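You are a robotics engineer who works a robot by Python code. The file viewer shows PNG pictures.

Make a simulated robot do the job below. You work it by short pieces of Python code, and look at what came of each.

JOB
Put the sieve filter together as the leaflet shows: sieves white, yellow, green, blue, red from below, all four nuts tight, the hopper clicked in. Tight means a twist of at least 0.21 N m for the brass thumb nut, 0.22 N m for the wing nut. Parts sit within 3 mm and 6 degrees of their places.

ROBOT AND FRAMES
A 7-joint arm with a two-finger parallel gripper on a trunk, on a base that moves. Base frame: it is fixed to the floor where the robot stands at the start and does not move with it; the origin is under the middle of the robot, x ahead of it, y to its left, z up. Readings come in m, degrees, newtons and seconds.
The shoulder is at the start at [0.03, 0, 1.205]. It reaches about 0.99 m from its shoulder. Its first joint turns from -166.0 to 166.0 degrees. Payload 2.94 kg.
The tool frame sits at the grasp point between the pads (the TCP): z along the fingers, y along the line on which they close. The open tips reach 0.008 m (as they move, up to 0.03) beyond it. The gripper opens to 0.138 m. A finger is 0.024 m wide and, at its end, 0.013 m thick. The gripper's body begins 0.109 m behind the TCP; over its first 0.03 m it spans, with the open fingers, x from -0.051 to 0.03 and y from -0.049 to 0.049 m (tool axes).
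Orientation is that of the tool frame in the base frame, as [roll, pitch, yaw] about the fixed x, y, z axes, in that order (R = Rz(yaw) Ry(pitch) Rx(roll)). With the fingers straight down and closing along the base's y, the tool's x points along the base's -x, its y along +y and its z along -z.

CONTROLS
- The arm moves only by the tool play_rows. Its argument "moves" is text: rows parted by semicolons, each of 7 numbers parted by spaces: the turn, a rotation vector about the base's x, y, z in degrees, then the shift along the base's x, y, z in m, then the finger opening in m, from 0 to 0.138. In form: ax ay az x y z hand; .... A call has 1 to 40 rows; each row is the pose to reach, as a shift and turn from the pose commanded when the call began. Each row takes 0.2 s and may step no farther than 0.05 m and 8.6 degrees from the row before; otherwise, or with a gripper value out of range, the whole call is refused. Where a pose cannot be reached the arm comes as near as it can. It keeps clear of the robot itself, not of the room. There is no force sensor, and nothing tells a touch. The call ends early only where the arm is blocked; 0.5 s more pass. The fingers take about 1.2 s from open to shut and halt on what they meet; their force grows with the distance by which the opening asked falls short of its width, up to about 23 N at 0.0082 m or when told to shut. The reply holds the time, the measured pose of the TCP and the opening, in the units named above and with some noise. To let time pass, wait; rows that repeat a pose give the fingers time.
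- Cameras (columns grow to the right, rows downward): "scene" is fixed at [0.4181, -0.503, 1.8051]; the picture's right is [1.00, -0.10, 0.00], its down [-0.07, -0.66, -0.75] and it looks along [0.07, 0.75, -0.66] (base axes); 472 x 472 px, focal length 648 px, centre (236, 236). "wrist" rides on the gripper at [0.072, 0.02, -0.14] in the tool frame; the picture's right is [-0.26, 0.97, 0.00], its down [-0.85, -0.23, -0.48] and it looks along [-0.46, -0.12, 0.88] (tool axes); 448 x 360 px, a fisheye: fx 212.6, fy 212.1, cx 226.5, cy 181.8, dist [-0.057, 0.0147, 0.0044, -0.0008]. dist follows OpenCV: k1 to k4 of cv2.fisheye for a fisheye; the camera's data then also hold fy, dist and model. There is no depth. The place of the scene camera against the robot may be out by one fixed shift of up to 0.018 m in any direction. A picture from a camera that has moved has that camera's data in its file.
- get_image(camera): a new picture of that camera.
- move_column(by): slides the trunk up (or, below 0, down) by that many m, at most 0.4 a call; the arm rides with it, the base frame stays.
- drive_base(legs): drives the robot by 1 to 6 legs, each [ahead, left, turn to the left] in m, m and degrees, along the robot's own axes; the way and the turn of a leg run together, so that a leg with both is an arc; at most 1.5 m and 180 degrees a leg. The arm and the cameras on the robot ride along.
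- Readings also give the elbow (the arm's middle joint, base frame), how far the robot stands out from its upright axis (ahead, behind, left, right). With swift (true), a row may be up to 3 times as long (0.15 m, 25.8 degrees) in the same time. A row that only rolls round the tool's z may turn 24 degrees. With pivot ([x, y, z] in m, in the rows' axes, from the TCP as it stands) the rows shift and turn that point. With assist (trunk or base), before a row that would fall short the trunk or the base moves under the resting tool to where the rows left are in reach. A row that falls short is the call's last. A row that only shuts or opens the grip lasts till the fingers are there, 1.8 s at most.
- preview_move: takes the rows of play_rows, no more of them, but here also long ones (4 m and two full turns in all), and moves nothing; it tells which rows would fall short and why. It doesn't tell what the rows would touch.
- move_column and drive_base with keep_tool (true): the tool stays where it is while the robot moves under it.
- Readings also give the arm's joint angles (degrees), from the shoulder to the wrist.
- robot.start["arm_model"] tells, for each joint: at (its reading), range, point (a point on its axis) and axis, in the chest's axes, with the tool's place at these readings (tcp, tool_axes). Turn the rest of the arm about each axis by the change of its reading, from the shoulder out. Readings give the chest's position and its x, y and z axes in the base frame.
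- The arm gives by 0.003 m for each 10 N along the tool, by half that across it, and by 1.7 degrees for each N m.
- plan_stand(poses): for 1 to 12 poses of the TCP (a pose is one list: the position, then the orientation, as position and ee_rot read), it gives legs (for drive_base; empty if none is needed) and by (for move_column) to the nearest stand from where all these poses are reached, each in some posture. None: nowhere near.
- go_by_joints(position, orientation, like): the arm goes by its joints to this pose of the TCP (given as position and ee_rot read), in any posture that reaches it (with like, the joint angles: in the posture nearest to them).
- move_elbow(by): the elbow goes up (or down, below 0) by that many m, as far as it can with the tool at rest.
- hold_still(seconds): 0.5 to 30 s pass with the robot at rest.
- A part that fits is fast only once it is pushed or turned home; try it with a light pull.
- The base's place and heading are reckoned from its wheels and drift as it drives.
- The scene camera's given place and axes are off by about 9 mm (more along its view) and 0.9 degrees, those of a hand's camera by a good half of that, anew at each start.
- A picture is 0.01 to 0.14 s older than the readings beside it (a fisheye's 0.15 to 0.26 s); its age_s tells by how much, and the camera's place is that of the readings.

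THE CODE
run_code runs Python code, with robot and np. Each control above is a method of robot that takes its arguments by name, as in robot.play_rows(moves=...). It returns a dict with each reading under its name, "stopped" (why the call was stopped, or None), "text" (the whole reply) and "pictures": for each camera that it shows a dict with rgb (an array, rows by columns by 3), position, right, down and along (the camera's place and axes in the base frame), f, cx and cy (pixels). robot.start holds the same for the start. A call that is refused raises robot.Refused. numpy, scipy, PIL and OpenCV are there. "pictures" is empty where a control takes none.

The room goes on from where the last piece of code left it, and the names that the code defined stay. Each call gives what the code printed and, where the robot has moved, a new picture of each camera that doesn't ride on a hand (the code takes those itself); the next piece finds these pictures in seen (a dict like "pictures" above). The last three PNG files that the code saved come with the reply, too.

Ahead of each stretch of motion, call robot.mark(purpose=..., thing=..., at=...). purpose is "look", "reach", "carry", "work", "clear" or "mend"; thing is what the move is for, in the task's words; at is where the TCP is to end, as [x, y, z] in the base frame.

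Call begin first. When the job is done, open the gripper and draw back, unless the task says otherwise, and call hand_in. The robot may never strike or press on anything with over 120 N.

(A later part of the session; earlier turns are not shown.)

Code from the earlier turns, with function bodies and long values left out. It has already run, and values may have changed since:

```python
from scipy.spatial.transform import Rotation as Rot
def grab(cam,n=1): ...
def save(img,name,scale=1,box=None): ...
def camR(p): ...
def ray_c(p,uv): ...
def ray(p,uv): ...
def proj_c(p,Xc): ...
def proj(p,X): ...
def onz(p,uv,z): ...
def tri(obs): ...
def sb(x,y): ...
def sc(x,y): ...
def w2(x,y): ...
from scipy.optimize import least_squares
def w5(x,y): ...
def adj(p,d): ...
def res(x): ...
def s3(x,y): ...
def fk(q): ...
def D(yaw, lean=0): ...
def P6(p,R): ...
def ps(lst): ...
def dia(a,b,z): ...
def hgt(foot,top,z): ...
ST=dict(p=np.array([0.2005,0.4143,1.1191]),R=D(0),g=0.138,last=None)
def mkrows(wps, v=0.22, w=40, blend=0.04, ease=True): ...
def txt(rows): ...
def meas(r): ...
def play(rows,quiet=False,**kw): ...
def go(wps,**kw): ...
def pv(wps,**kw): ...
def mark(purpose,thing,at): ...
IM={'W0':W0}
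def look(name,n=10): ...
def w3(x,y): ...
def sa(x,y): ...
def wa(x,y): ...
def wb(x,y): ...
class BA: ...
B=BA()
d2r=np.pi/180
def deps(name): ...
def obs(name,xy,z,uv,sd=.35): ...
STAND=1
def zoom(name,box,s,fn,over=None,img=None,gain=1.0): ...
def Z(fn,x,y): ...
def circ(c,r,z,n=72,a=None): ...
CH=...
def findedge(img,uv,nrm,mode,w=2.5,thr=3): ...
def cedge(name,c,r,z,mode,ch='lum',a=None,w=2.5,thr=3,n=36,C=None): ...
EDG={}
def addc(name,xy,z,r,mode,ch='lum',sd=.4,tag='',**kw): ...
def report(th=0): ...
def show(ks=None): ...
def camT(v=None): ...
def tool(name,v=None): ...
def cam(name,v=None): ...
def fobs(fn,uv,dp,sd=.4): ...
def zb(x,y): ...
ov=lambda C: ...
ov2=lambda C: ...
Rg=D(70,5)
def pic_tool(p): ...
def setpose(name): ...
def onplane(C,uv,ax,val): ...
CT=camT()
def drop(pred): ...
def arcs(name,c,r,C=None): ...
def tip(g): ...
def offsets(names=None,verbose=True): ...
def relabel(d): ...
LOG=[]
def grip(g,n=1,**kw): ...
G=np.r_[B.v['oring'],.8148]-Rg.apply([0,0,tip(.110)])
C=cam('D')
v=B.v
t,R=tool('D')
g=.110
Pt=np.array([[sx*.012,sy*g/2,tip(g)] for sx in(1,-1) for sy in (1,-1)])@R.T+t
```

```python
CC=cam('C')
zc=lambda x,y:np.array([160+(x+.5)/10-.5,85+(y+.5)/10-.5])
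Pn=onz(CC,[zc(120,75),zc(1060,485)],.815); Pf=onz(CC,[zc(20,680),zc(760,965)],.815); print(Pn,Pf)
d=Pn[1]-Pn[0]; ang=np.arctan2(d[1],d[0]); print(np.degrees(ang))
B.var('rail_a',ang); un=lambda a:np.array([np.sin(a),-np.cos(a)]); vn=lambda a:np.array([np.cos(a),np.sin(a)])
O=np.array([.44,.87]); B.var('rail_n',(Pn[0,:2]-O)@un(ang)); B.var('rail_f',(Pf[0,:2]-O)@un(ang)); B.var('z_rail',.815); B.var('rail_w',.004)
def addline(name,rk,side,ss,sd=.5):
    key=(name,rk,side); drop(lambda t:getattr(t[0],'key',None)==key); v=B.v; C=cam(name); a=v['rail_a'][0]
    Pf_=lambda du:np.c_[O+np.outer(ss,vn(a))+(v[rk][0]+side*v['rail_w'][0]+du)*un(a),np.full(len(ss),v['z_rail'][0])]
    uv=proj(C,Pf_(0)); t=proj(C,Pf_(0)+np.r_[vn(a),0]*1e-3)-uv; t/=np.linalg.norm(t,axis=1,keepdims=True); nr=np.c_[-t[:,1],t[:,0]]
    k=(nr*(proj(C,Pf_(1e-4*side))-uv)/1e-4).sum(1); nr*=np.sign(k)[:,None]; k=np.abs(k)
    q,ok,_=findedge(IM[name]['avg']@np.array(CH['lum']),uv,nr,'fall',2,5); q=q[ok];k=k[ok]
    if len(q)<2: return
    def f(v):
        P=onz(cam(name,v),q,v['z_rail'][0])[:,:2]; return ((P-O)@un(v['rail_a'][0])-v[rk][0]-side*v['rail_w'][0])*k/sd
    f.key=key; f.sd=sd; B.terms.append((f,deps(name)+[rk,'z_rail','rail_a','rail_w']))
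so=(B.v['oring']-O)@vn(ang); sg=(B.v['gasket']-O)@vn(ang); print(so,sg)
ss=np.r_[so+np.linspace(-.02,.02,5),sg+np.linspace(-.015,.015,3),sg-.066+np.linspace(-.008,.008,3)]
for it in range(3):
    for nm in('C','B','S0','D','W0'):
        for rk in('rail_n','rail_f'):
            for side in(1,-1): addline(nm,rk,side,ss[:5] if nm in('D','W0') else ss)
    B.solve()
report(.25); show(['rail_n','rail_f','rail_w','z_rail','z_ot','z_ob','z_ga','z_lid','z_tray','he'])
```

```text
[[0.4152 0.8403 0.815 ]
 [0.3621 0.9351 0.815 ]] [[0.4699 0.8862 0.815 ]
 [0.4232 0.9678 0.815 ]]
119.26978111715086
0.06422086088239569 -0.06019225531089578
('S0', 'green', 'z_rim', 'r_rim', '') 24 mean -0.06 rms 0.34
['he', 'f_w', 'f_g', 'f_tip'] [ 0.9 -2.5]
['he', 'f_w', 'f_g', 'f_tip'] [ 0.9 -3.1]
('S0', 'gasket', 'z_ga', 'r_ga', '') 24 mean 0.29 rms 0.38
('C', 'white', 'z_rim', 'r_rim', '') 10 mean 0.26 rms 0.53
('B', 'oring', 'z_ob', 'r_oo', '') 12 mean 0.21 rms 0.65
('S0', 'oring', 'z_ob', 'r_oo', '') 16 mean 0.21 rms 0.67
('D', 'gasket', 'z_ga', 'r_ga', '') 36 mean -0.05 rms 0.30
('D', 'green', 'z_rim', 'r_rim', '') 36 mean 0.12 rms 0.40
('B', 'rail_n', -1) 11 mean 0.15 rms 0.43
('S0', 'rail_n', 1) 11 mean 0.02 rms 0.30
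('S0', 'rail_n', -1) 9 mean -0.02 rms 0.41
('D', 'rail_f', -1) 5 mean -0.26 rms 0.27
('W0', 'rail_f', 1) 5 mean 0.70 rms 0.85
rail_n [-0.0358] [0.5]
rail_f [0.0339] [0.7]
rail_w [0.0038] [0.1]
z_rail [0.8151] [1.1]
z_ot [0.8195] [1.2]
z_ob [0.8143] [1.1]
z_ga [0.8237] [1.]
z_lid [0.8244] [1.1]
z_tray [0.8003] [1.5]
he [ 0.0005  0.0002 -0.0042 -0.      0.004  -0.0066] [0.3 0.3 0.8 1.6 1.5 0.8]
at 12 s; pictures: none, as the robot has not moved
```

```python
up=ST['p']-Rg.apply([0,0,.09])
mark('carry','O-ring',up)
go([(ST['p']-Rg.apply([0,0,.008]),None,.102,.04),(up,None,.102,.15)],blend=0)
p=look('E'); setpose('E'); C=cam('E'); v=B.v
zoom('E',(80,20,400,300),4,'a.png',gain=1.5)
```

```text
t 13.5 rows 5 p [0.4061 0.9156 0.9243] dp mm [ 1.7 -0.5  0.7] dR [0.23 0.34 0.34] gap 0.11 q [-41.0, 70.3, 33.3, 49.0, -33.3, 63.0, -2.8] chest 1.2045 stop None
E cam in cmd tool [ 0.0716  0.0184 -0.1407] [-0.4608 -0.1175  0.8797] [-0.2582  0.966  -0.0062]
at 13 s; pictures: scene, a.png
```

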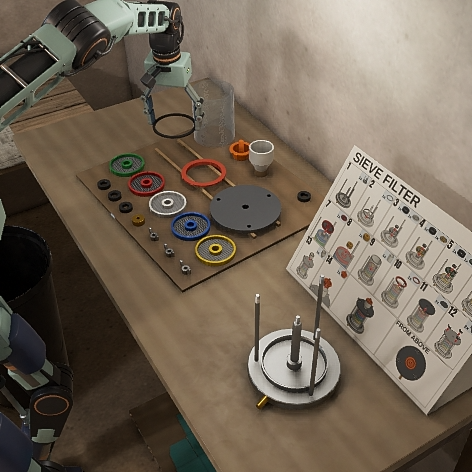

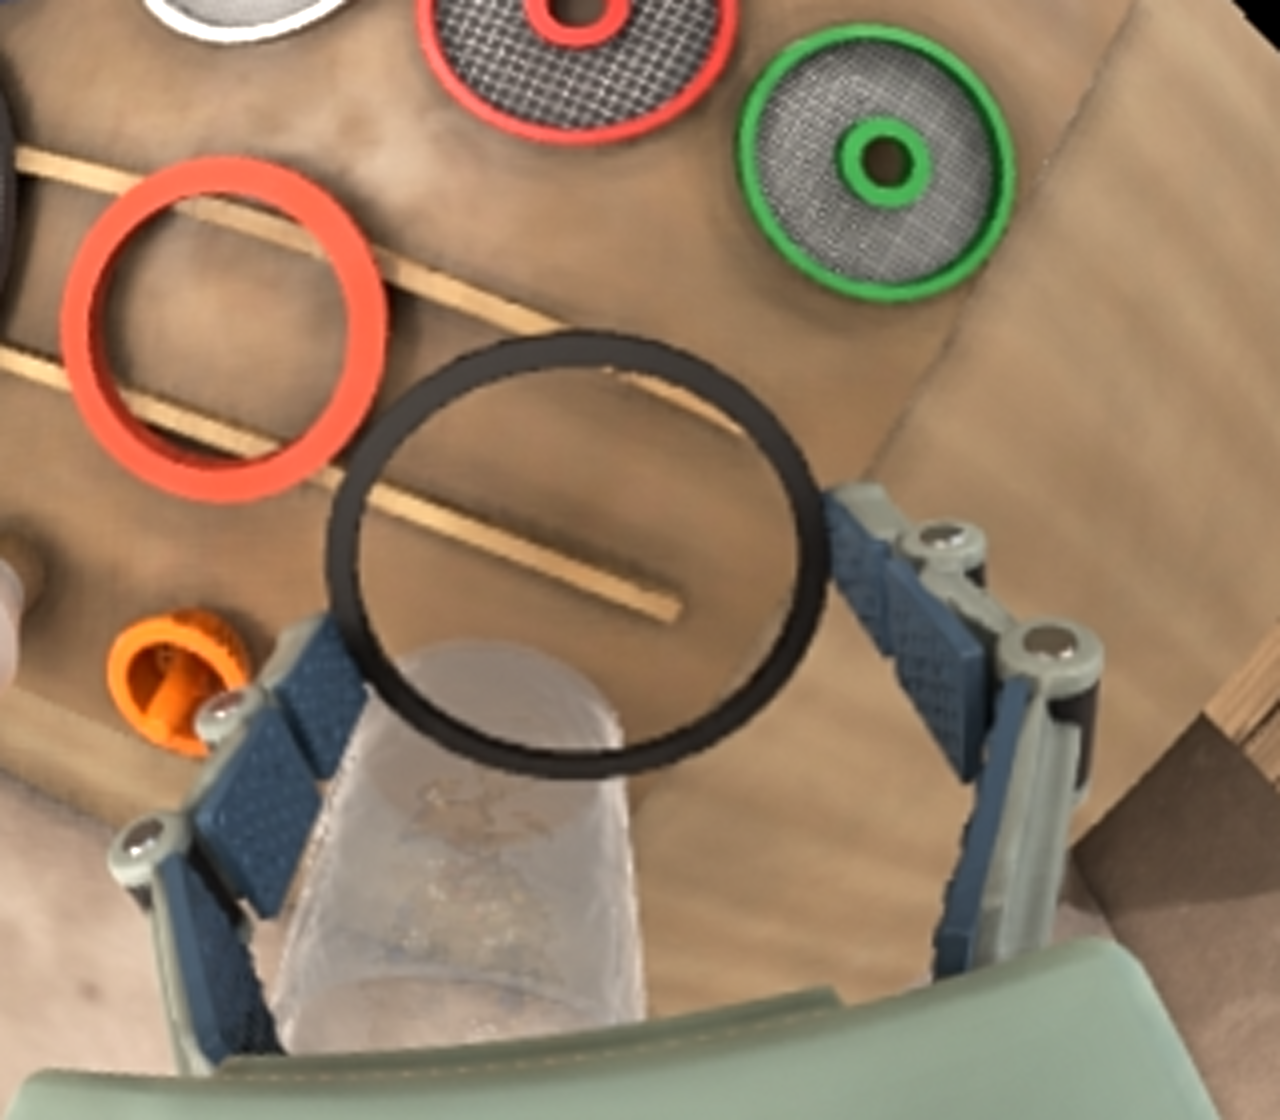

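```python
YA=45.5; Ra=D(YA,5); hov=np.r_[B.v['asm'],1.012]-Ra.apply([0,0,.021])
wp=[([.42,.80,1.0],D(66,5),None),([.55,.34,1.05],D(50,5),None),(hov,Ra,None)]
if pv(wp+[(hov-[0,0,.19],Ra)],blend=.1):
    mark('carry','O-ring',hov); go(wp,blend=.1,v=.24)
    p=look('F'); setpose('F'); C=cam('F'); v=B.v
    ovA=lambda C:[proj(C,circ(B.v['asm'],.085,B.v['z_base'])),proj(C,circ(B.v['asm'],.058,B.v['z_base']+.011))]+[(proj(C,circ(B.v[k],.004,B.v['z_rod'],8)),(255,255,0)) for k in('rod1','rod2','rod3')]+[(proj(C,circ(B.v['asm'],.004,B.v['z_post'],8)),(255,0,255))]
    zoom('F',(100,20,380,260),5,'a.png',ovA(C),gain=1.3)
```

```text
22 every row is in reach
t 17.3 rows 17 p [0.5905 0.2238 1.0306] dp mm [-1.6  0.8 -2.3] dR [-0.    0.28  0.32] gap 0.11 q [34.5, 47.1, 34.1, 77.5, -23.2, 60.4, -44.4] chest 1.2051 stop None
F cam in cmd tool [ 0.0741  0.0199 -0.1391] [-0.4569 -0.1168  0.8819] [-0.2573  0.9663 -0.0054]
at 17 s; pictures: scene, a.png
```

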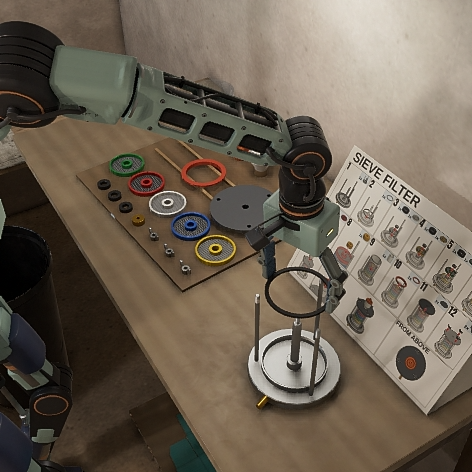

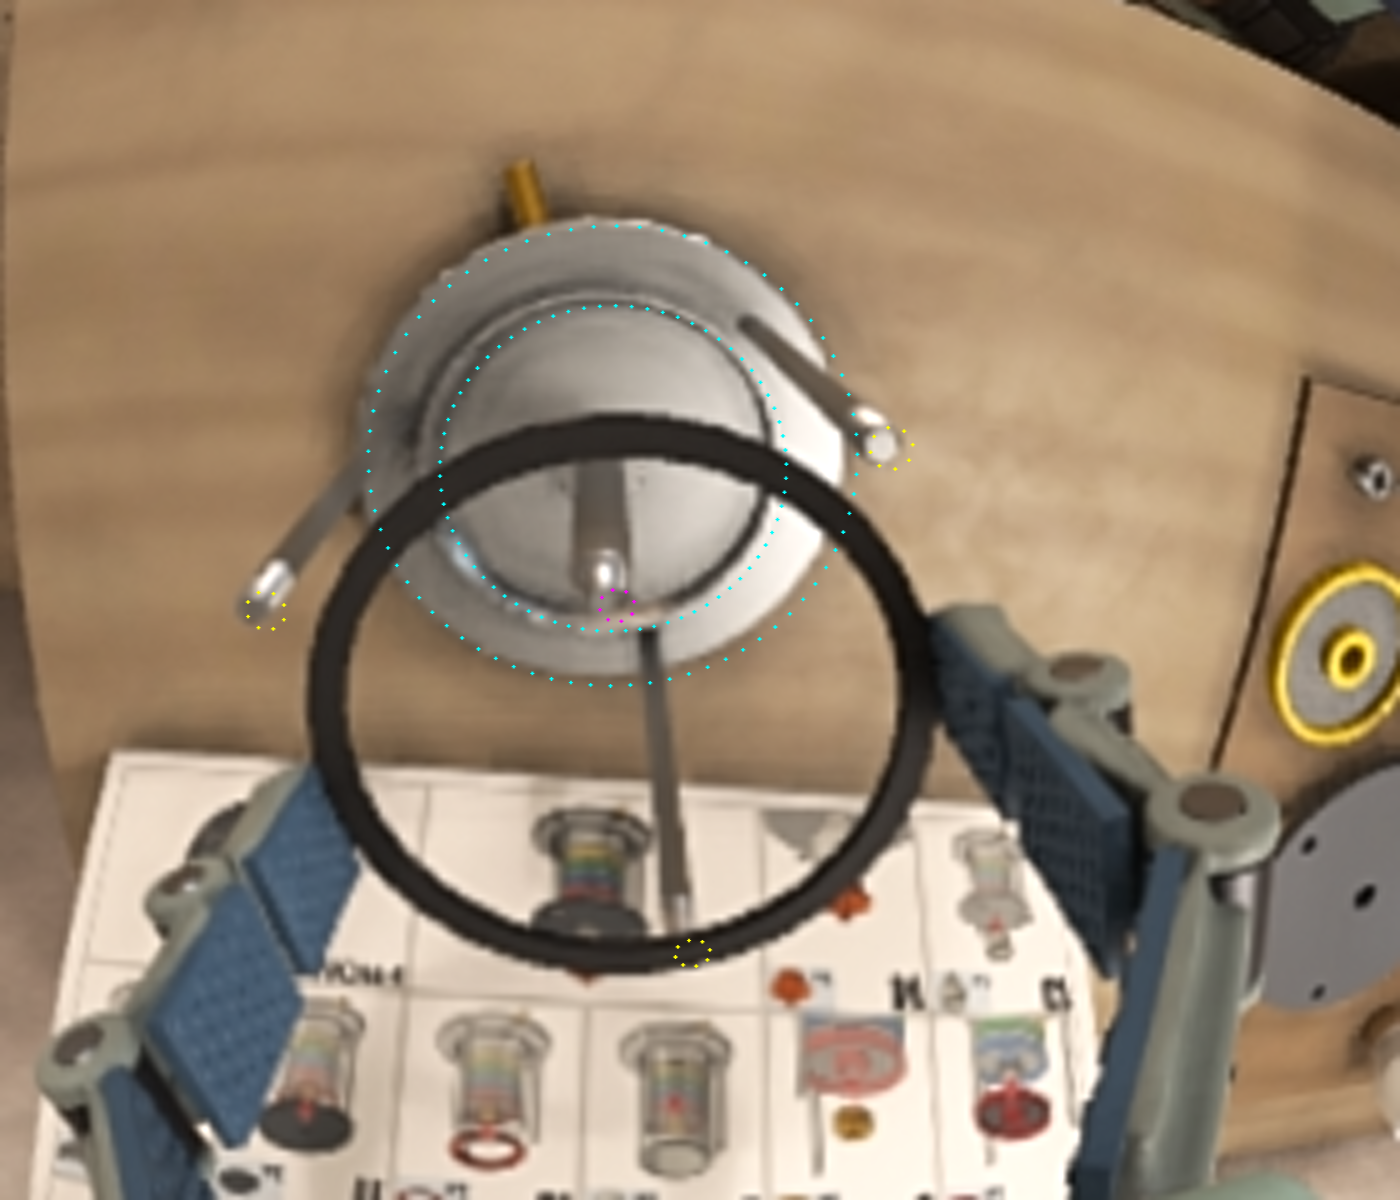

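```python
B.var('asm_a',np.radians(45.5));B.var('r_pc',.069);B.var('lid_a',np.radians(29.5)); B.var('r_base',.085);B.var('r_rod',.0036);B.var('r_post',.008)
def tie(k,c,a,off): B.terms.append((lambda v:(v[k]-v[c]-v['r_pc']*np.r_[np.cos(v[a]+off*d2r),np.sin(v[a]+off*d2r)])/5e-5,[k,c,a,'r_pc','prior']))
for k,o_ in[('rod3',0),('rod1',120),('rod2',240)]: tie(k,'asm','asm_a',o_)
for k,o_ in[('lidh3',0),('lidh2',120),('lidh',240)]: tie(k,'lidc','lid_a',o_)
def addv(name,xy,r,zs,sd=.5,w=2,thr=4,ch='lum',mode='abs'):
    key=(name,xy,r,'v'); drop(lambda t:getattr(t[0],'key',None)==key); v=B.v; C=cam(name); Q=[];K=[];Sg=[]
    d=v[xy]-C['position'][:2]; L=np.linalg.norm(d); d/=L; zs=np.array(zs,float); img=IM[name]['avg']@np.array(CH[ch],float); oks=[]
    for sg in(1,-1):
        n=np.array([-d[1],d[0]])*sg; rr=v[r][0]; m=n*np.sqrt(1-(rr/L)**2)-d*rr/L
        Pf_=lambda e:np.c_[np.tile(v[xy]+m*(rr+e),(len(zs),1)),zs]
        uv=proj(C,Pf_(0)); t=proj(C,Pf_(0)+[0,0,1e-3])-uv; t/=np.linalg.norm(t,axis=1,keepdims=True); nr=np.c_[-t[:,1],t[:,0]]
        k=(nr*(proj(C,Pf_(1e-4))-uv)/1e-4).sum(1); nr*=np.sign(k)[:,None]
        q,ok,_=findedge(img,uv,nr,mode,w,thr); Q.append(q);K.append(np.abs(k));Sg.append(np.full(len(q),sg));oks.append(ok)
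    ok=np.r_[oks[0]&oks[1],oks[0]&oks[1]]; q=np.concatenate(Q)[ok];k=np.concatenate(K)[ok];sg=np.concatenate(Sg)[ok]
    if len(q)<2: return
    dc=ray_c(IM[name],q)
    def f(v):
        C=cam(name,v); dd=(dc@camR(C).T)[:,:2]; dd/=np.linalg.norm(dd,axis=1,keepdims=True); a=v[xy]-C['position'][:2]
        return (-(dd[:,0]*a[1]-dd[:,1]*a[0])*sg-v[r][0])*k/sd
    f.key=key;f.sd=sd;B.terms.append((f,deps(name)+[xy,r]));EDG[key]=q
def z5(x,y): return np.array([100+(x+.5)/5-.5,20+(y+.5)/5-.5])
obs('F','rod1','z_rod',z5(881,445),.4); obs('F','rod2','z_rod',z5(257,608),.6); obs('F','rod1','z_base',z5(746,323),.6)
drop(lambda t:'z_post' in t[1] and 'n_B' in t[1])
B.solve()
for it in range(3):
    for nm in('F','A'):
        addc(nm,'asm','z_base','r_base','rise','warm',sd=.5,n=36,w=2.5,thr=3)
        addv(nm,'asm','r_post',np.linspace(.865,.915,6)); addv(nm,'rod2','r_rod',np.linspace(.89,.955,6)); addv(nm,'rod3','r_rod',np.linspace(.87,.955,6)); addv(nm,'rod1','r_rod',np.linspace(.85,.93,6))
    far,near=arcs('S0',B.v['asm'],.085); addc('S0','asm','z_base','r_base','fall','b',sd=.8,a=far,w=2)
    for k in('rod1','rod2'): addv('S0',k,'r_rod',np.linspace(.85,.95,5),sd=.9)
    addc('F','yellow','z_rim','r_rim','ridge','g',sd=.6,n=24,w=3)
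    addc('E','gasket','z_ga','r_ga','fall','red',sd=.8,n=24,w=3); addc('E','green','z_rim','r_rim','ridge','grn',sd=.6,n=24,w=3);addc('E','red','z_rim','r_rim','ridge','red',sd=.6,n=24,w=3)
    B.solve()
report(.3); show(['he','asm','asm_a','r_pc','rod1','rod2','rod3','r_rod','r_post','r_base','z_base','z_rod','z_post','z_rim','z_rail','lid_a']); offsets()
C=cam('F'); zoom('F',(135,45,295,225),8,'a.png',ovA(C)+[(q,(255,0,0)) for k,q in EDG.items() if k[0]=='F'],gain=1.2)
```

```text
('S0', 'green', 'z_rim', 'r_rim', '') 24 mean -0.07 rms 0.37
['he', 'f_w', 'f_g', 'f_tip'] [ 1.1 -2.7]
['he', 'f_w', 'f_g', 'f_tip'] [ 1.  -3.1]
('S0', 'gasket', 'z_ga', 'r_ga', '') 24 mean 0.31 rms 0.39
('C', 'white', 'z_rim', 'r_rim', '') 10 mean 0.26 rms 0.52
('B', 'oring', 'z_ob', 'r_oo', '') 12 mean 0.20 rms 0.65
('S0', 'oring', 'z_ob', 'r_oo', '') 16 mean 0.20 rms 0.67
('D', 'gasket', 'z_ga', 'r_ga', '') 36 mean -0.06 rms 0.30
('D', 'green', 'z_rim', 'r_rim', '') 36 mean 0.14 rms 0.40
('B', 'rail_n', -1) 11 mean 0.16 rms 0.44
('S0', 'rail_n', 1) 11 mean 0.01 rms 0.30
('S0', 'rail_n', -1) 9 mean -0.03 rms 0.41
('W0', 'rail_f', 1) 5 mean 0.70 rms 0.86
('F', 'asm', 'z_base', 'r_base', '') 31 mean -0.07 rms 0.45
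('F', 'rod3', 'r_rod', 'v') 12 mean -0.15 rms 0.34
('A', 'asm', 'z_base', 'r_base', '') 31 mean 0.15 rms 0.41
('S0', 'asm', 'z_base', 'r_base', '') 17 mean -0.45 rms 0.50
he [ 0.0008 -0.0001 -0.0037 -0.0025  0.0061 -0.0065] [0.3 0.3 0.7 1.4 1.2 0.7]
asm [0.5944 0.2219] [0.6 0.5]
asm_a [0.791] [2.1]
r_pc [0.0692] [0.2]
rod1 [0.5274 0.2394] [0.6 0.5]
rod2 [0.6127 0.1551] [0.7 0.5]
rod3 [0.643  0.2711] [0.7 0.5]
r_rod [0.0038] [0.1]
r_post [0.008] [0.1]
r_base [0.0854] [0.2]
z_base [0.8113] [1.2]
z_rod [0.9865] [1.]
z_post [0.9449] [1.7]
z_rim [0.8146] [0.9]
z_rail [0.8143] [1.]
lid_a [0.5234] [3.5]
B BA [-0.02  0.43  0.34 -0.07  0.16  0.13] read [ 0.44  0.79 -0.49  0.07  0.22  0.14] pic [-0.42  0.52 -0.07 -0.1   0.16  0.19]
C BA [-0.72 -0.6   0.17 -0.08 -0.04 -0.07] read [-0.17 -0.7   0.69 -0.13 -0.03 -0.09] pic [ 0.18 -0.6  -0.18  0.02 -0.05 -0.08]
D BA [ 0.41  1.67  4.68 -0.07 -0.22  0.44] read [-0.45  1.36  4.38 -0.03 -0.09  0.39] pic [ 0.81  2.73  5.42 -0.1  -0.14  0.49]
E BA [1.86 0.23 0.25 0.2  0.21 0.3 ] read [ 1.74 -0.47  0.72  0.23  0.34  0.34] pic [0.93 0.7  0.67 0.14 0.33 0.32]
F BA [-1.88  0.51 -1.52  0.38  0.28  0.37] read [-1.64  0.83 -2.32 -0.    0.28  0.32] pic [-2.09 -0.71 -1.55  0.09  0.43  0.37]
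at 17 s; pictures: a.png
```

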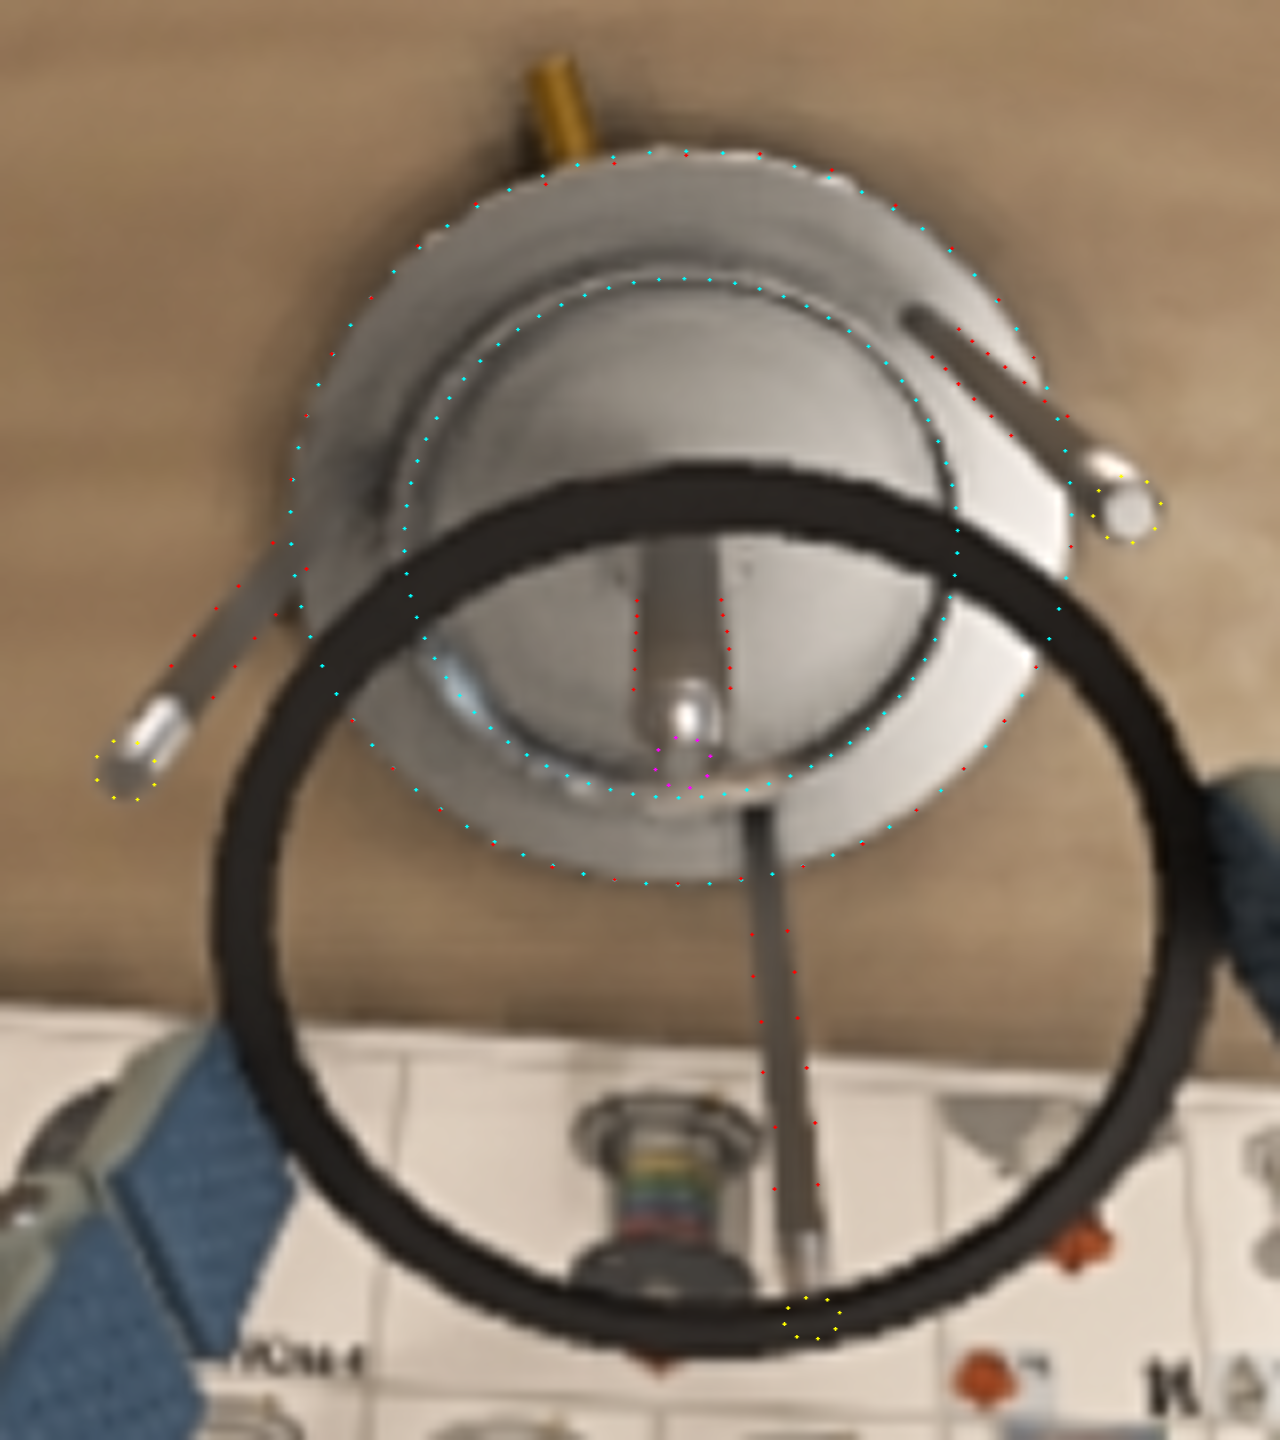

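```python
def basis(n):
    n=np.array(n,float); n/=np.linalg.norm(n); a=np.array([1.,0,0]) if abs(n[0])<.9 else np.array([0,0,1.]); e1=a-n*(a@n); e1/=np.linalg.norm(e1); return e1,np.cross(n,e1),n
def circ3(c,n,r,a,h=0):
    e1,e2,n=basis(n); a=np.radians(np.array(a,float)); return np.array(c)+h*n+r*(np.outer(np.cos(a),e1)+np.outer(np.sin(a),e2))
def fit3(name,C,c,n,specs,freen=True,fixz=False,freer=False,its=3,quiet=False,w0=3.5):
    # specs: (radius, height along n, mode, channel, angles); fits a stack of circles in the frame of camera C
    c=np.array(c,float); n=np.array(n,float)/np.linalg.norm(n); dr=np.zeros(len(specs))
    for it in range(its):
        data=[]
        for i,(r,h,mode,ch,a) in enumerate(specs):
            r=r+dr[i]; a=np.array(a,float); uv=proj(C,circ3(c,n,r,a,h)); t=proj(C,circ3(c,n,r,a+.1,h))-uv; t/=np.linalg.norm(t,axis=1,keepdims=True); nr=np.c_[-t[:,1],t[:,0]]
            k=(nr*(proj(C,circ3(c,n,r+1e-4,a,h))-uv)/1e-4).sum(1); nr*=np.sign(k)[:,None]
            q,ok,_=findedge(IM[name]['avg']@np.array(CH[ch],float),uv,nr,mode,w0 if it==0 else 1.8,3); data.append((q[ok],np.abs(k[ok]),ray(C,q[ok]) if ok.any() else np.zeros((0,3))))
        e1,e2,n0=basis(n); c0=c.copy(); dr0=dr.copy()
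        def un(x):
            nn=n0+(x[3]*e1+x[4]*e2)*freen; return c0+x[0]*e1+x[1]*e2+x[2]*n0*(not fixz),nn/np.linalg.norm(nn),dr0+x[5:]*freer
        def f(x):
            cc,nn,d_=un(x); out=[x*1e-2]
            for i,((r,h,*_),(q,k,d)) in enumerate(zip(specs,data)):
                o_=cc+h*nn; P=C['position']+d*(((o_-C['position'])@nn)/(d@nn))[:,None]; out.append((np.linalg.norm(P-o_,axis=1)-r-d_[i])*k)
            return np.concatenate(out)
        s=least_squares(f,np.zeros(5+len(specs)),loss='cauchy',f_scale=.3,x_scale=np.r_[[1e-3]*3,.02,.02,[1e-3]*len(specs)]); c,n,dr=un(s.x)
    if not quiet: print(name,'c mm',(c*1e3).round(2),'n',n.round(4),'r',[round((sp[0]+d)*1e3,2) for sp,d in zip(specs,dr)],'pts',[len(d[0]) for d in data],'mad',np.median(np.abs(s.fun[5+len(specs):])).round(2))
    return c,n,np.concatenate([d[0] for d in data])
ALL=np.arange(0,360,7.5)
tD,RD=tool('D'); c0=RD.T@(np.r_[B.v['oring'],B.v['z_ot']]-tD); n0=RD.T@[0,0,1.]; print(c0,n0)
for nm in 'DEF': ch_,nh_,q=fit3(nm,camT(),c0,n0,[(.0548,0,'rise','r',ALL)])
tF,RF=tool('F'); print('ring now',tF+RF@ch_,RF@nh_,'asm',B.v['asm'])
def moveheld(name,c_tool,target,n_tool=None,Rw=None):
    # commanded pose that brings the held point to target, by the offset seen in picture name
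    t,R=tool(name); R=Rot.from_matrix(R); p=IM[name]
    if Rw is None:
        Rw=R
        if n_tool is not None:
            n=R.apply(n_tool); ax=np.cross(n,[0,0,1.]); Rw=Rot.from_rotvec(ax/max(np.linalg.norm(ax),1e-9)*np.arcsin(np.linalg.norm(ax)))*R
    tw=np.array(target)-Rw.apply(c_tool); return p['cp']+(tw-t),(Rw*R.inv())*p['cR']
pp,RR=moveheld('F',ch_,np.r_[B.v['asm'],.86],nh_); print(pp,RR.as_euler('xyz',degrees=True))
mark('carry','O-ring',pp); go([(pp+[0,0,.14],RR,None,.08),(pp,RR,None,.1)],blend=0.01)
p=look('G'); setpose('G'); C=cam('G'); zoom('G',(60,0,400,300),4,'a.png',ovA(C),gain=1.3)
```

```text
[0.0012 0.0005 0.02  ] [-0.0873 -0.004  -0.9962]
D c mm [ 2.08 -0.2  19.78] n [-0.0739 -0.0007 -0.9973] r [np.float64(54.8)] pts [46] mad 0.14
E c mm [ 2.   -0.41 20.35] n [-0.0679 -0.0016 -0.9977] r [np.float64(54.8)] pts [44] mad 0.12
F c mm [ 1.8  -0.46 20.49] n [-0.0717 -0.0041 -0.9974] r [np.float64(54.8)] pts [47] mad 0.1
ring now [0.5905 0.2233 1.0108] [-0.003  -0.0205  0.9998] asm [0.5944 0.2219]
[0.5961 0.222  0.8821] [-179.297     4.0425 -134.4446]
t 19.6 rows 9 p [0.5966 0.223  0.882 ] dp mm [ 0.5  1.  -0.1] dR [0.46 0.25 0.38] gap 0.11 q [30.8, 60.5, 28.6, 77.7, -29.6, 46.7, -41.1] chest 1.2036 stop None
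G cam in cmd tool [ 0.0706  0.0181 -0.1392] [-0.4627 -0.1146  0.8791] [-0.2556  0.9667 -0.0085]
at 20 s; pictures: scene, a.png
```

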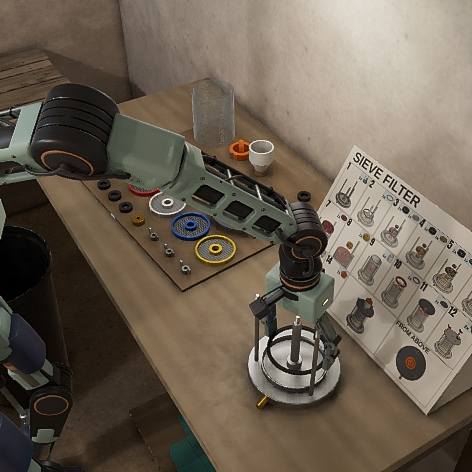

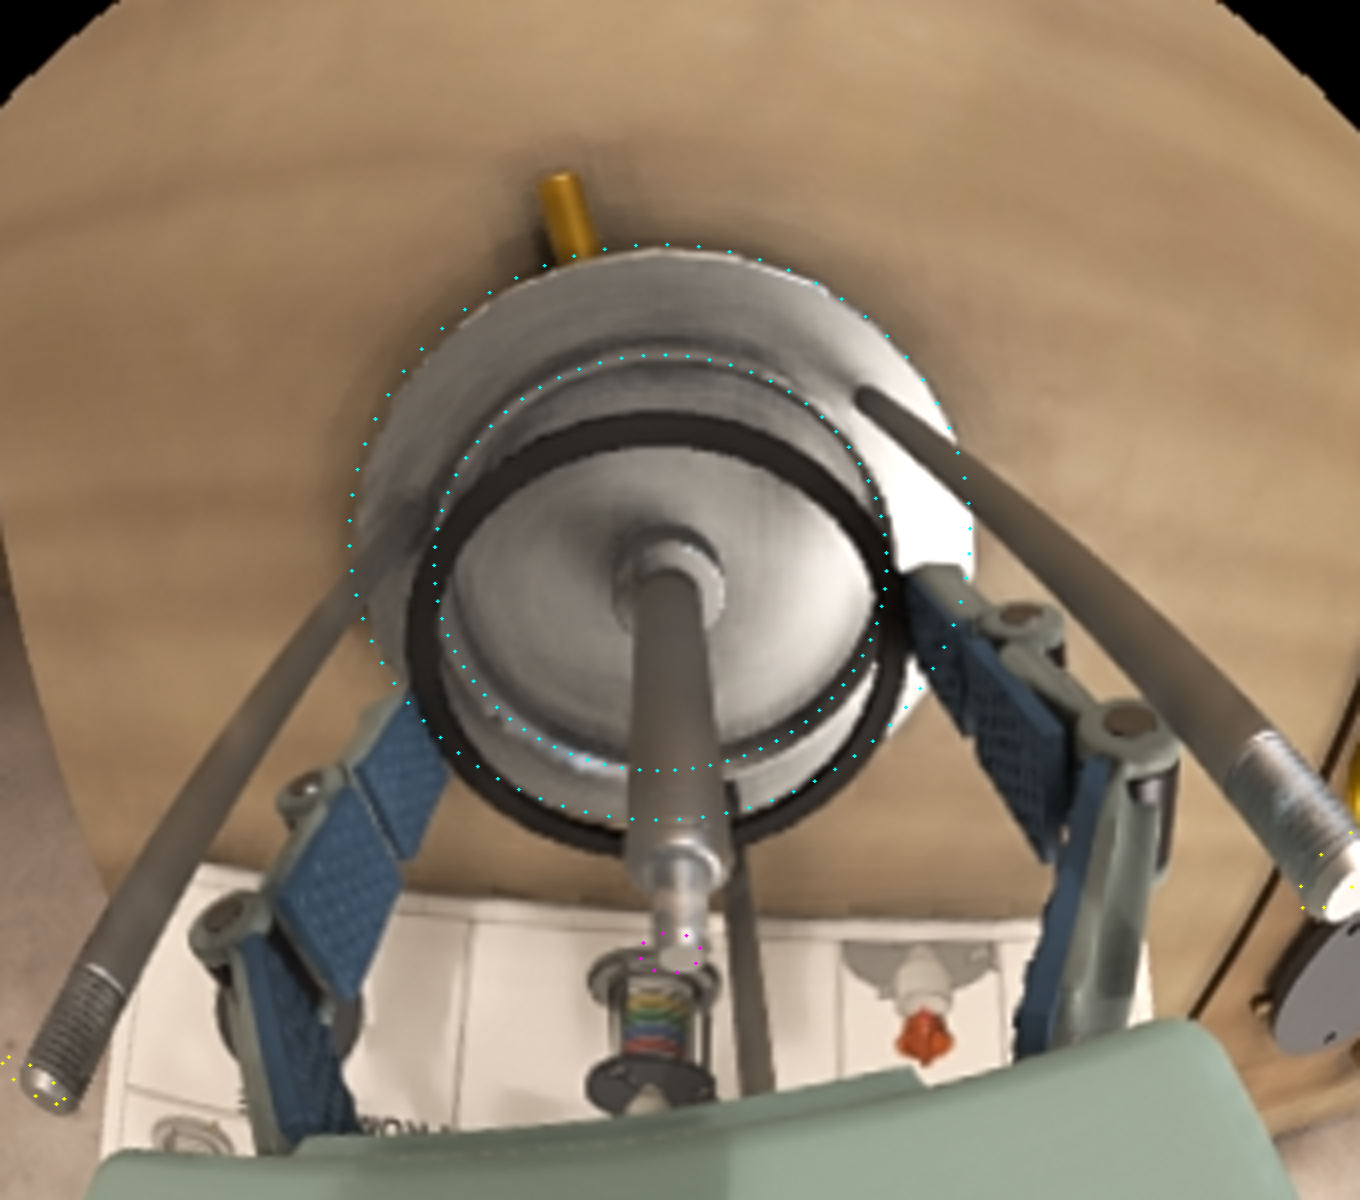

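```python
def z4(x,y): return np.array([60+(x+.5)/4-.5,(y+.5)/4-.5])
obs('G','asm','z_post',z4(681,950),.7); obs('G','rod2','z_rod',z4(45,1087),1.); obs('G','rod1','z_base',z4(866,399),.7)
B.solve()
for it in range(3):
    nm='G'; addc(nm,'asm','z_base','r_base','rise','warm',sd=.5,a=np.r_[np.arange(180,290,6),np.arange(140,155,6)],w=2.5,thr=3)
    addv(nm,'asm','r_post',np.linspace(.845,.92,8),w=3); addv(nm,'rod2','r_rod',np.linspace(.88,.96,8),w=3); addv(nm,'rod1','r_rod',np.linspace(.84,.955,8),w=3)
    B.solve()
report(.4); show(['he','asm','asm_a','r_pc','r_rod','r_post','r_base','z_base','z_rod','z_post','z_rim','z_rail']); offsets(['F','G'])
C=cam('G'); v=B.v
zoom('G',(195,120,265,255),10,'a.png',[proj(C,circ(v['asm'],.008,.929,24)),proj(C,circ(v['asm'],.004,v['z_post'],16)),proj(C,circ(v['asm'],.014,.826,36)),(proj(C,circ(v['asm'],.014,v['z_base'],36)),(255,255,0))],gain=1.3)
zoom('G',(345,165,448,260),11,'b.png',[proj(C,circ(v['rod1'],.004,z,24)) for z in(v['z_rod'],.968)],gain=1.2)
zoom('G',(140,50,310,215),8,'c.png',[proj(C,circ(v['asm'],.058,v['z_base']+.011)),(proj(C,circ(v['asm'],.058,v['z_base'])),(255,255,0))],gain=1.2)
```

```text
['he', 'f_w', 'f_g', 'f_tip'] [ 1.1 -2.6]
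['he', 'f_w', 'f_g', 'f_tip'] [ 1. -3.]
('C', 'white', 'z_rim', 'r_rim', '') 10 mean 0.26 rms 0.52
('B', 'oring', 'z_ob', 'r_oo', '') 12 mean 0.20 rms 0.65
('S0', 'oring', 'z_ob', 'r_oo', '') 16 mean 0.20 rms 0.66
('D', 'green', 'z_rim', 'r_rim', '') 36 mean 0.14 rms 0.40
('B', 'rail_n', -1) 11 mean 0.16 rms 0.44
('S0', 'rail_n', -1) 9 mean -0.03 rms 0.41
('W0', 'rail_f', 1) 5 mean 0.70 rms 0.86
('F', 'asm', 'z_base', 'r_base', '') 31 mean -0.01 rms 0.44
('A', 'asm', 'z_base', 'r_base', '') 31 mean 0.21 rms 0.43
('S0', 'asm', 'z_base', 'r_base', '') 17 mean -0.47 rms 0.50
('G', 'asm', 'z_base', 'r_base', '') 20 mean -0.24 rms 0.80
he [ 0.0007  0.     -0.0038 -0.0023  0.0057 -0.0066] [0.3 0.2 0.7 1.2 1.1 0.7]
asm [0.5943 0.2228] [0.5 0.4]
asm_a [0.7921] [1.9]
r_pc [0.0692] [0.2]
r_rod [0.0039] [0.]
r_post [0.008] [0.1]
r_base [0.085] [0.2]
z_base [0.8122] [1.1]
z_rod [0.9866] [0.9]
z_post [0.9437] [1.]
z_rim [0.8151] [0.8]
z_rail [0.8147] [1.]
F BA [-1.86  1.38 -1.66  0.44  0.25  0.42] read [-1.64  0.83 -2.32 -0.    0.28  0.32] pic [-2.09 -0.71 -1.55  0.09  0.43  0.37]
G BA [ 1.23  0.07 -0.33  0.28  0.29  0.37] read [ 0.52  1.01 -0.09  0.46  0.25  0.38] pic [ 2.05  1.41 -0.66  0.41  0.24  0.47]
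at 20 s; pictures: a.png, b.png, c.png
```

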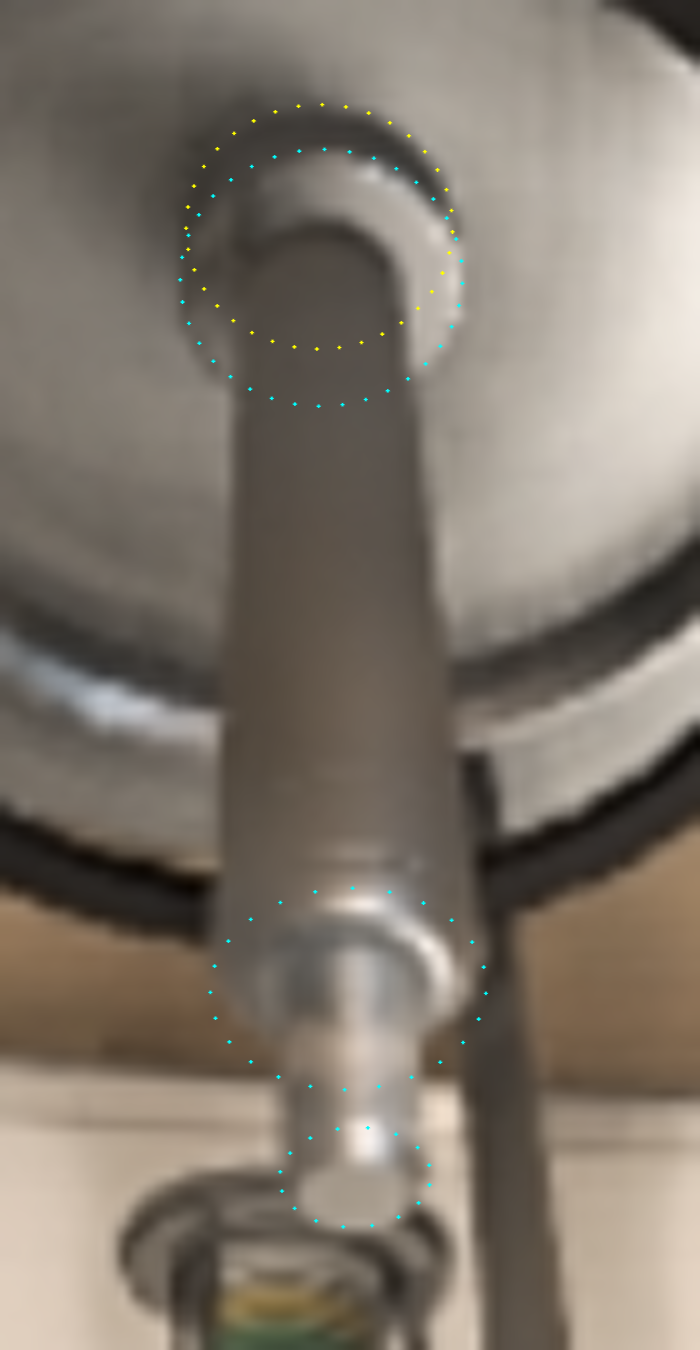

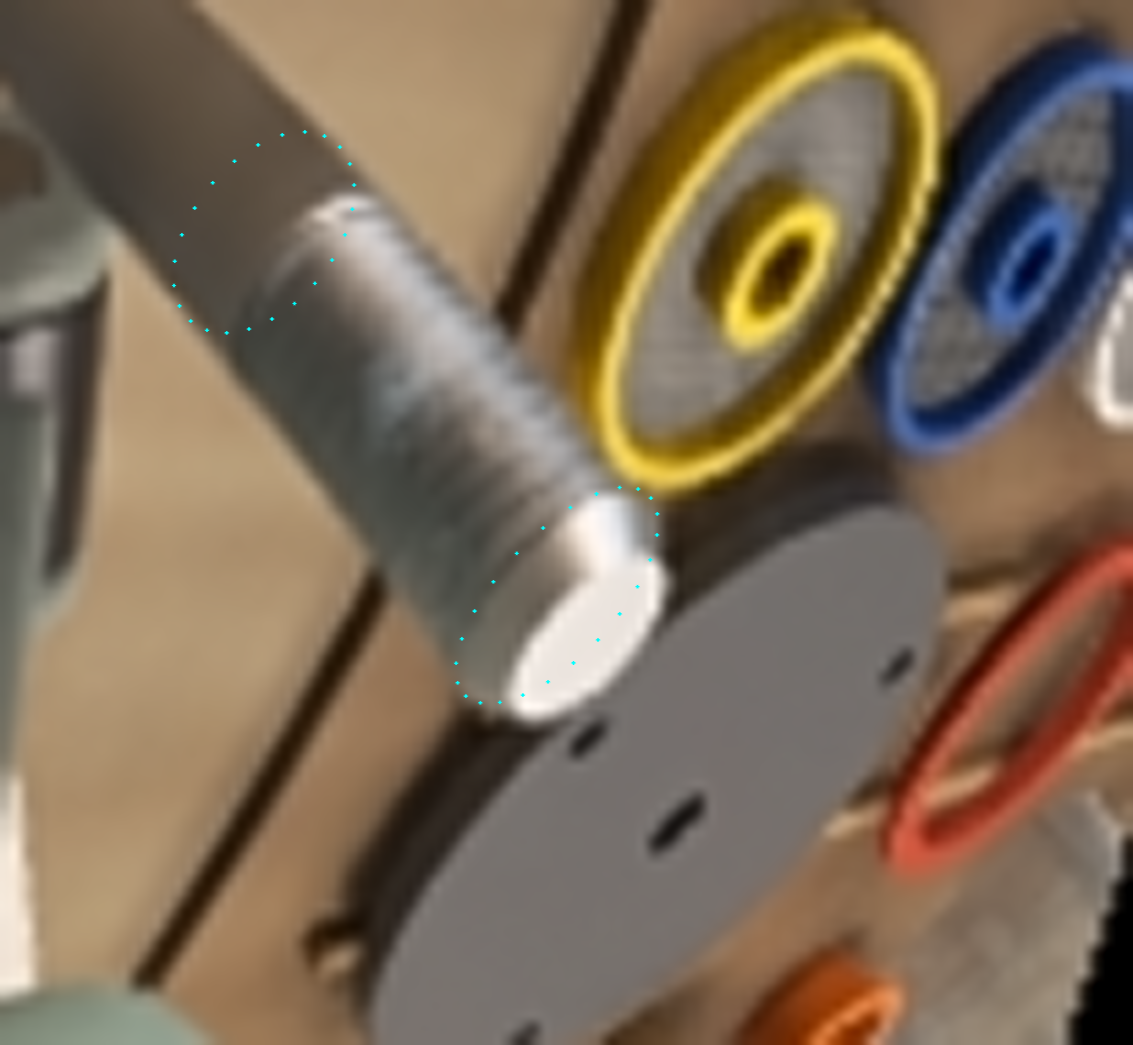

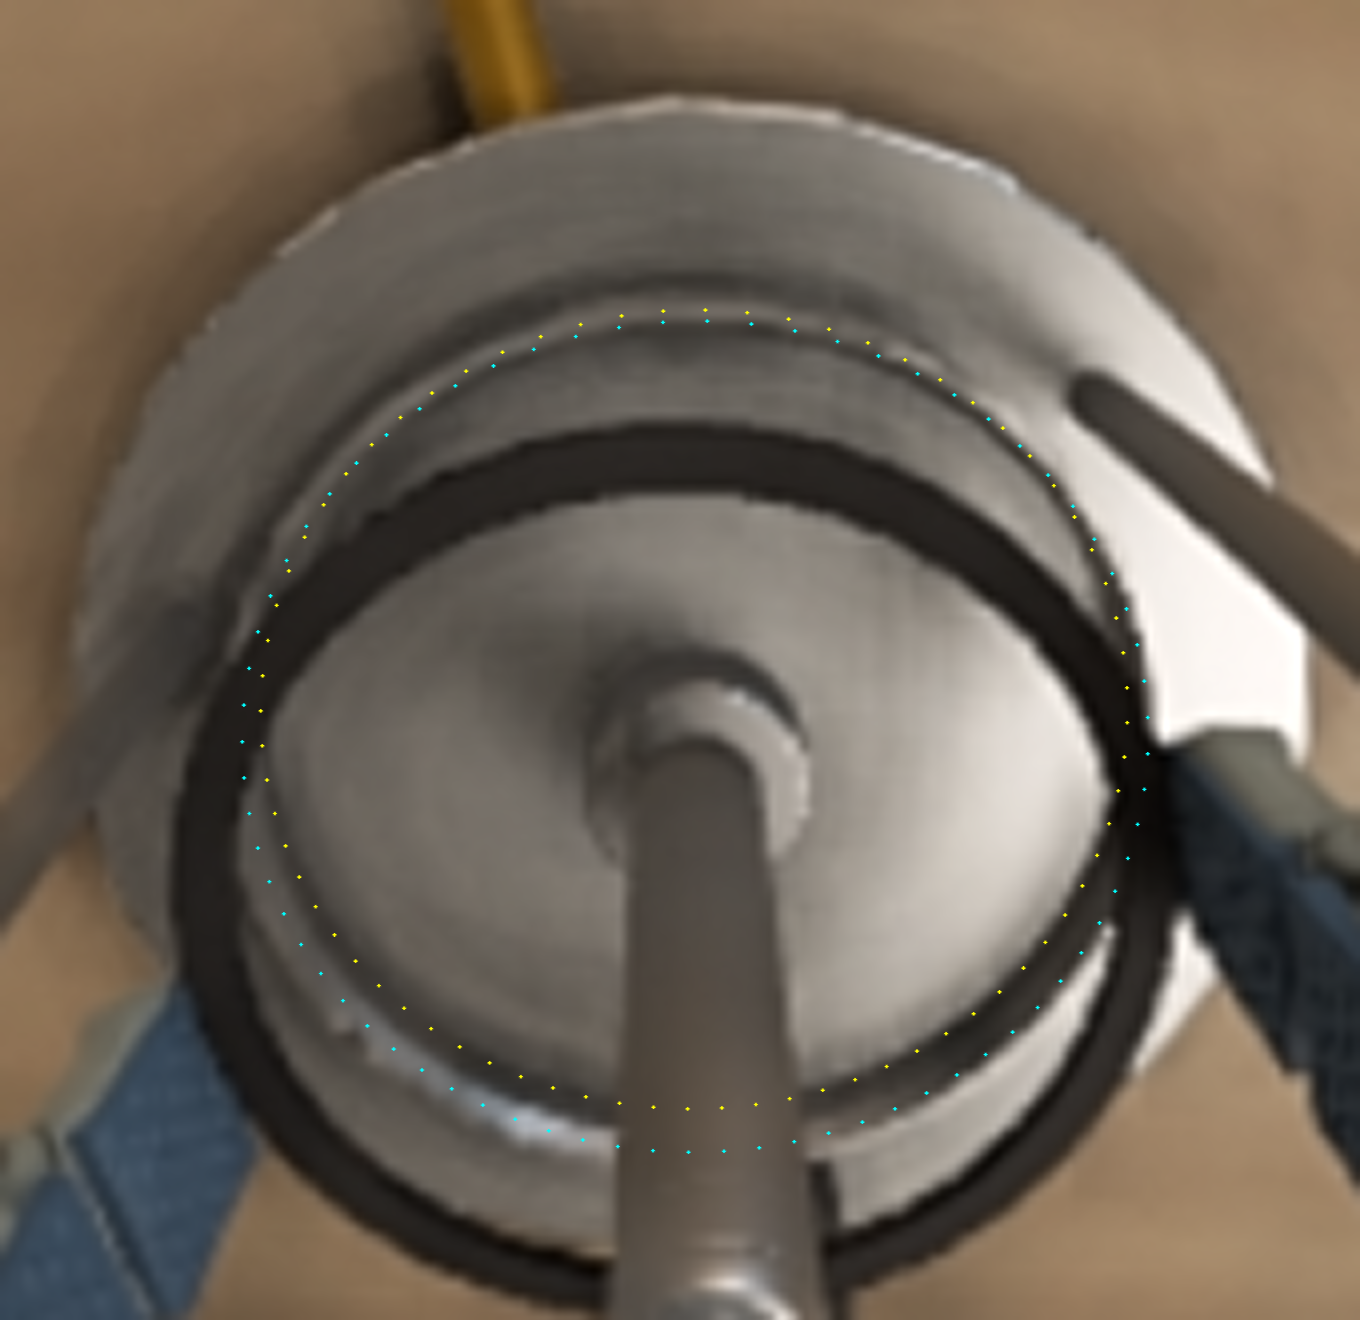

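```python
def z11(x,y): return np.array([345+(x+.5)/11-.5,165+(y+.5)/11-.5])
obs('G','rod1','z_rod',z11(588,637),.5); B.solve(); show(['z_rod','asm'])
ch_,nh_,q=fit3('G',camT(),ch_,nh_,[(.0548,0,'rise','r',ALL)])
t,R=tool('G'); print('ring now',t+R@ch_,R@nh_,'asm',B.v['asm'])
pp,RR=moveheld('G',ch_,np.r_[B.v['asm'],.8268]); print(pp)
mark('carry','O-ring',pp); go([(pp+[0,0,.008],RR,None,.07),(pp,RR,None,.03)],blend=0)
def regasm(nm,zp=(.845,.92),z1=(.84,.955),z2=(.88,.96),z3=None,base=True,full=False):
    setpose(nm); deps(nm)
    for it in range(3):
        if base: addc(nm,'asm','z_base','r_base','rise','warm',sd=.7,a=np.arange(180,290,6),w=2.5,thr=3)
        if zp: addv(nm,'asm','r_post',np.linspace(*zp,8),w=4 if it==0 else 2)
        for k,z in(('rod1',z1),('rod2',z2),('rod3',z3)):
            if z: addv(nm,k,'r_rod',np.linspace(*z,8),w=4 if it==0 else 2)
        B.solve(None if full else ['n_'+nm])
    for f,d in B.terms:
        if hasattr(f,'key') and f.key[0]==nm: r=f(B.v)*f.sd; print('  ',f.key[1:3],len(r),'%.2f'%np.median(np.abs(r)),end='')
    print(); offsets([nm])
p=look('H'); regasm('H',zp=(.845,.90),z1=(.84,.92),z2=(.88,.93))
ch_,nh_,q=fit3('H',camT(),ch_,nh_,[(.0548,0,'rise','r',ALL)])
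t,R=tool('H'); print('ring now',t+R@ch_,R@nh_,'asm',B.v['asm'])
zoom('H',(100,40,360,260),5,'a.png',[(q,(255,0,0)) for k,q in EDG.items() if k[0]=='H'],gain=1.3)
```

```text
z_rod [0.9876] [0.9]
asm [0.5941 0.2227] [0.5 0.4]
G c mm [ 2.   -0.37 20.31] n [-0.0686 -0.0018 -0.9976] r [np.float64(54.8)] pts [46] mad 0.11
ring now [0.5972 0.2213 0.8609] [-0.0042  0.0007  1.    ] asm [0.5941 0.2227]
[0.593  0.2234 0.8479]
t 20.7 rows 5 p [0.5931 0.2229 0.8515] dp mm [ 0.1 -0.5  3.6] dR [0.46 0.25 0.38] gap 0.11 q [30.0, 63.5, 27.2, 77.4, -30.4, 44.0, -40.7] chest 1.2048 stop None
H cam in cmd tool [ 0.0724  0.0185 -0.1421] [-0.4612 -0.1117  0.8802] [-0.255   0.9669 -0.011 ]
   ('asm', 'z_base') 18 0.31   ('asm', 'r_post') 14 0.11   ('rod1', 'r_rod') 16 0.21   ('rod2', 'r_rod') 16 0.09
H BA [ 0.76 -0.82  2.86  0.31  0.38  0.42] read [ 0.08 -0.53  3.56  0.46  0.25  0.38] pic [-0.19  0.43  1.87  0.45  0.44  0.52]
H c mm [ 3.73 -1.07 15.58] n [-0.1042 -0.0641 -0.9925] r [np.float64(54.8)] pts [41] mad 0.25
ring now [0.5927 0.2199 0.835 ] [ 0.0675 -0.0171  0.9976] asm [0.5941 0.2227]
at 21 s; pictures: scene, a.png
```

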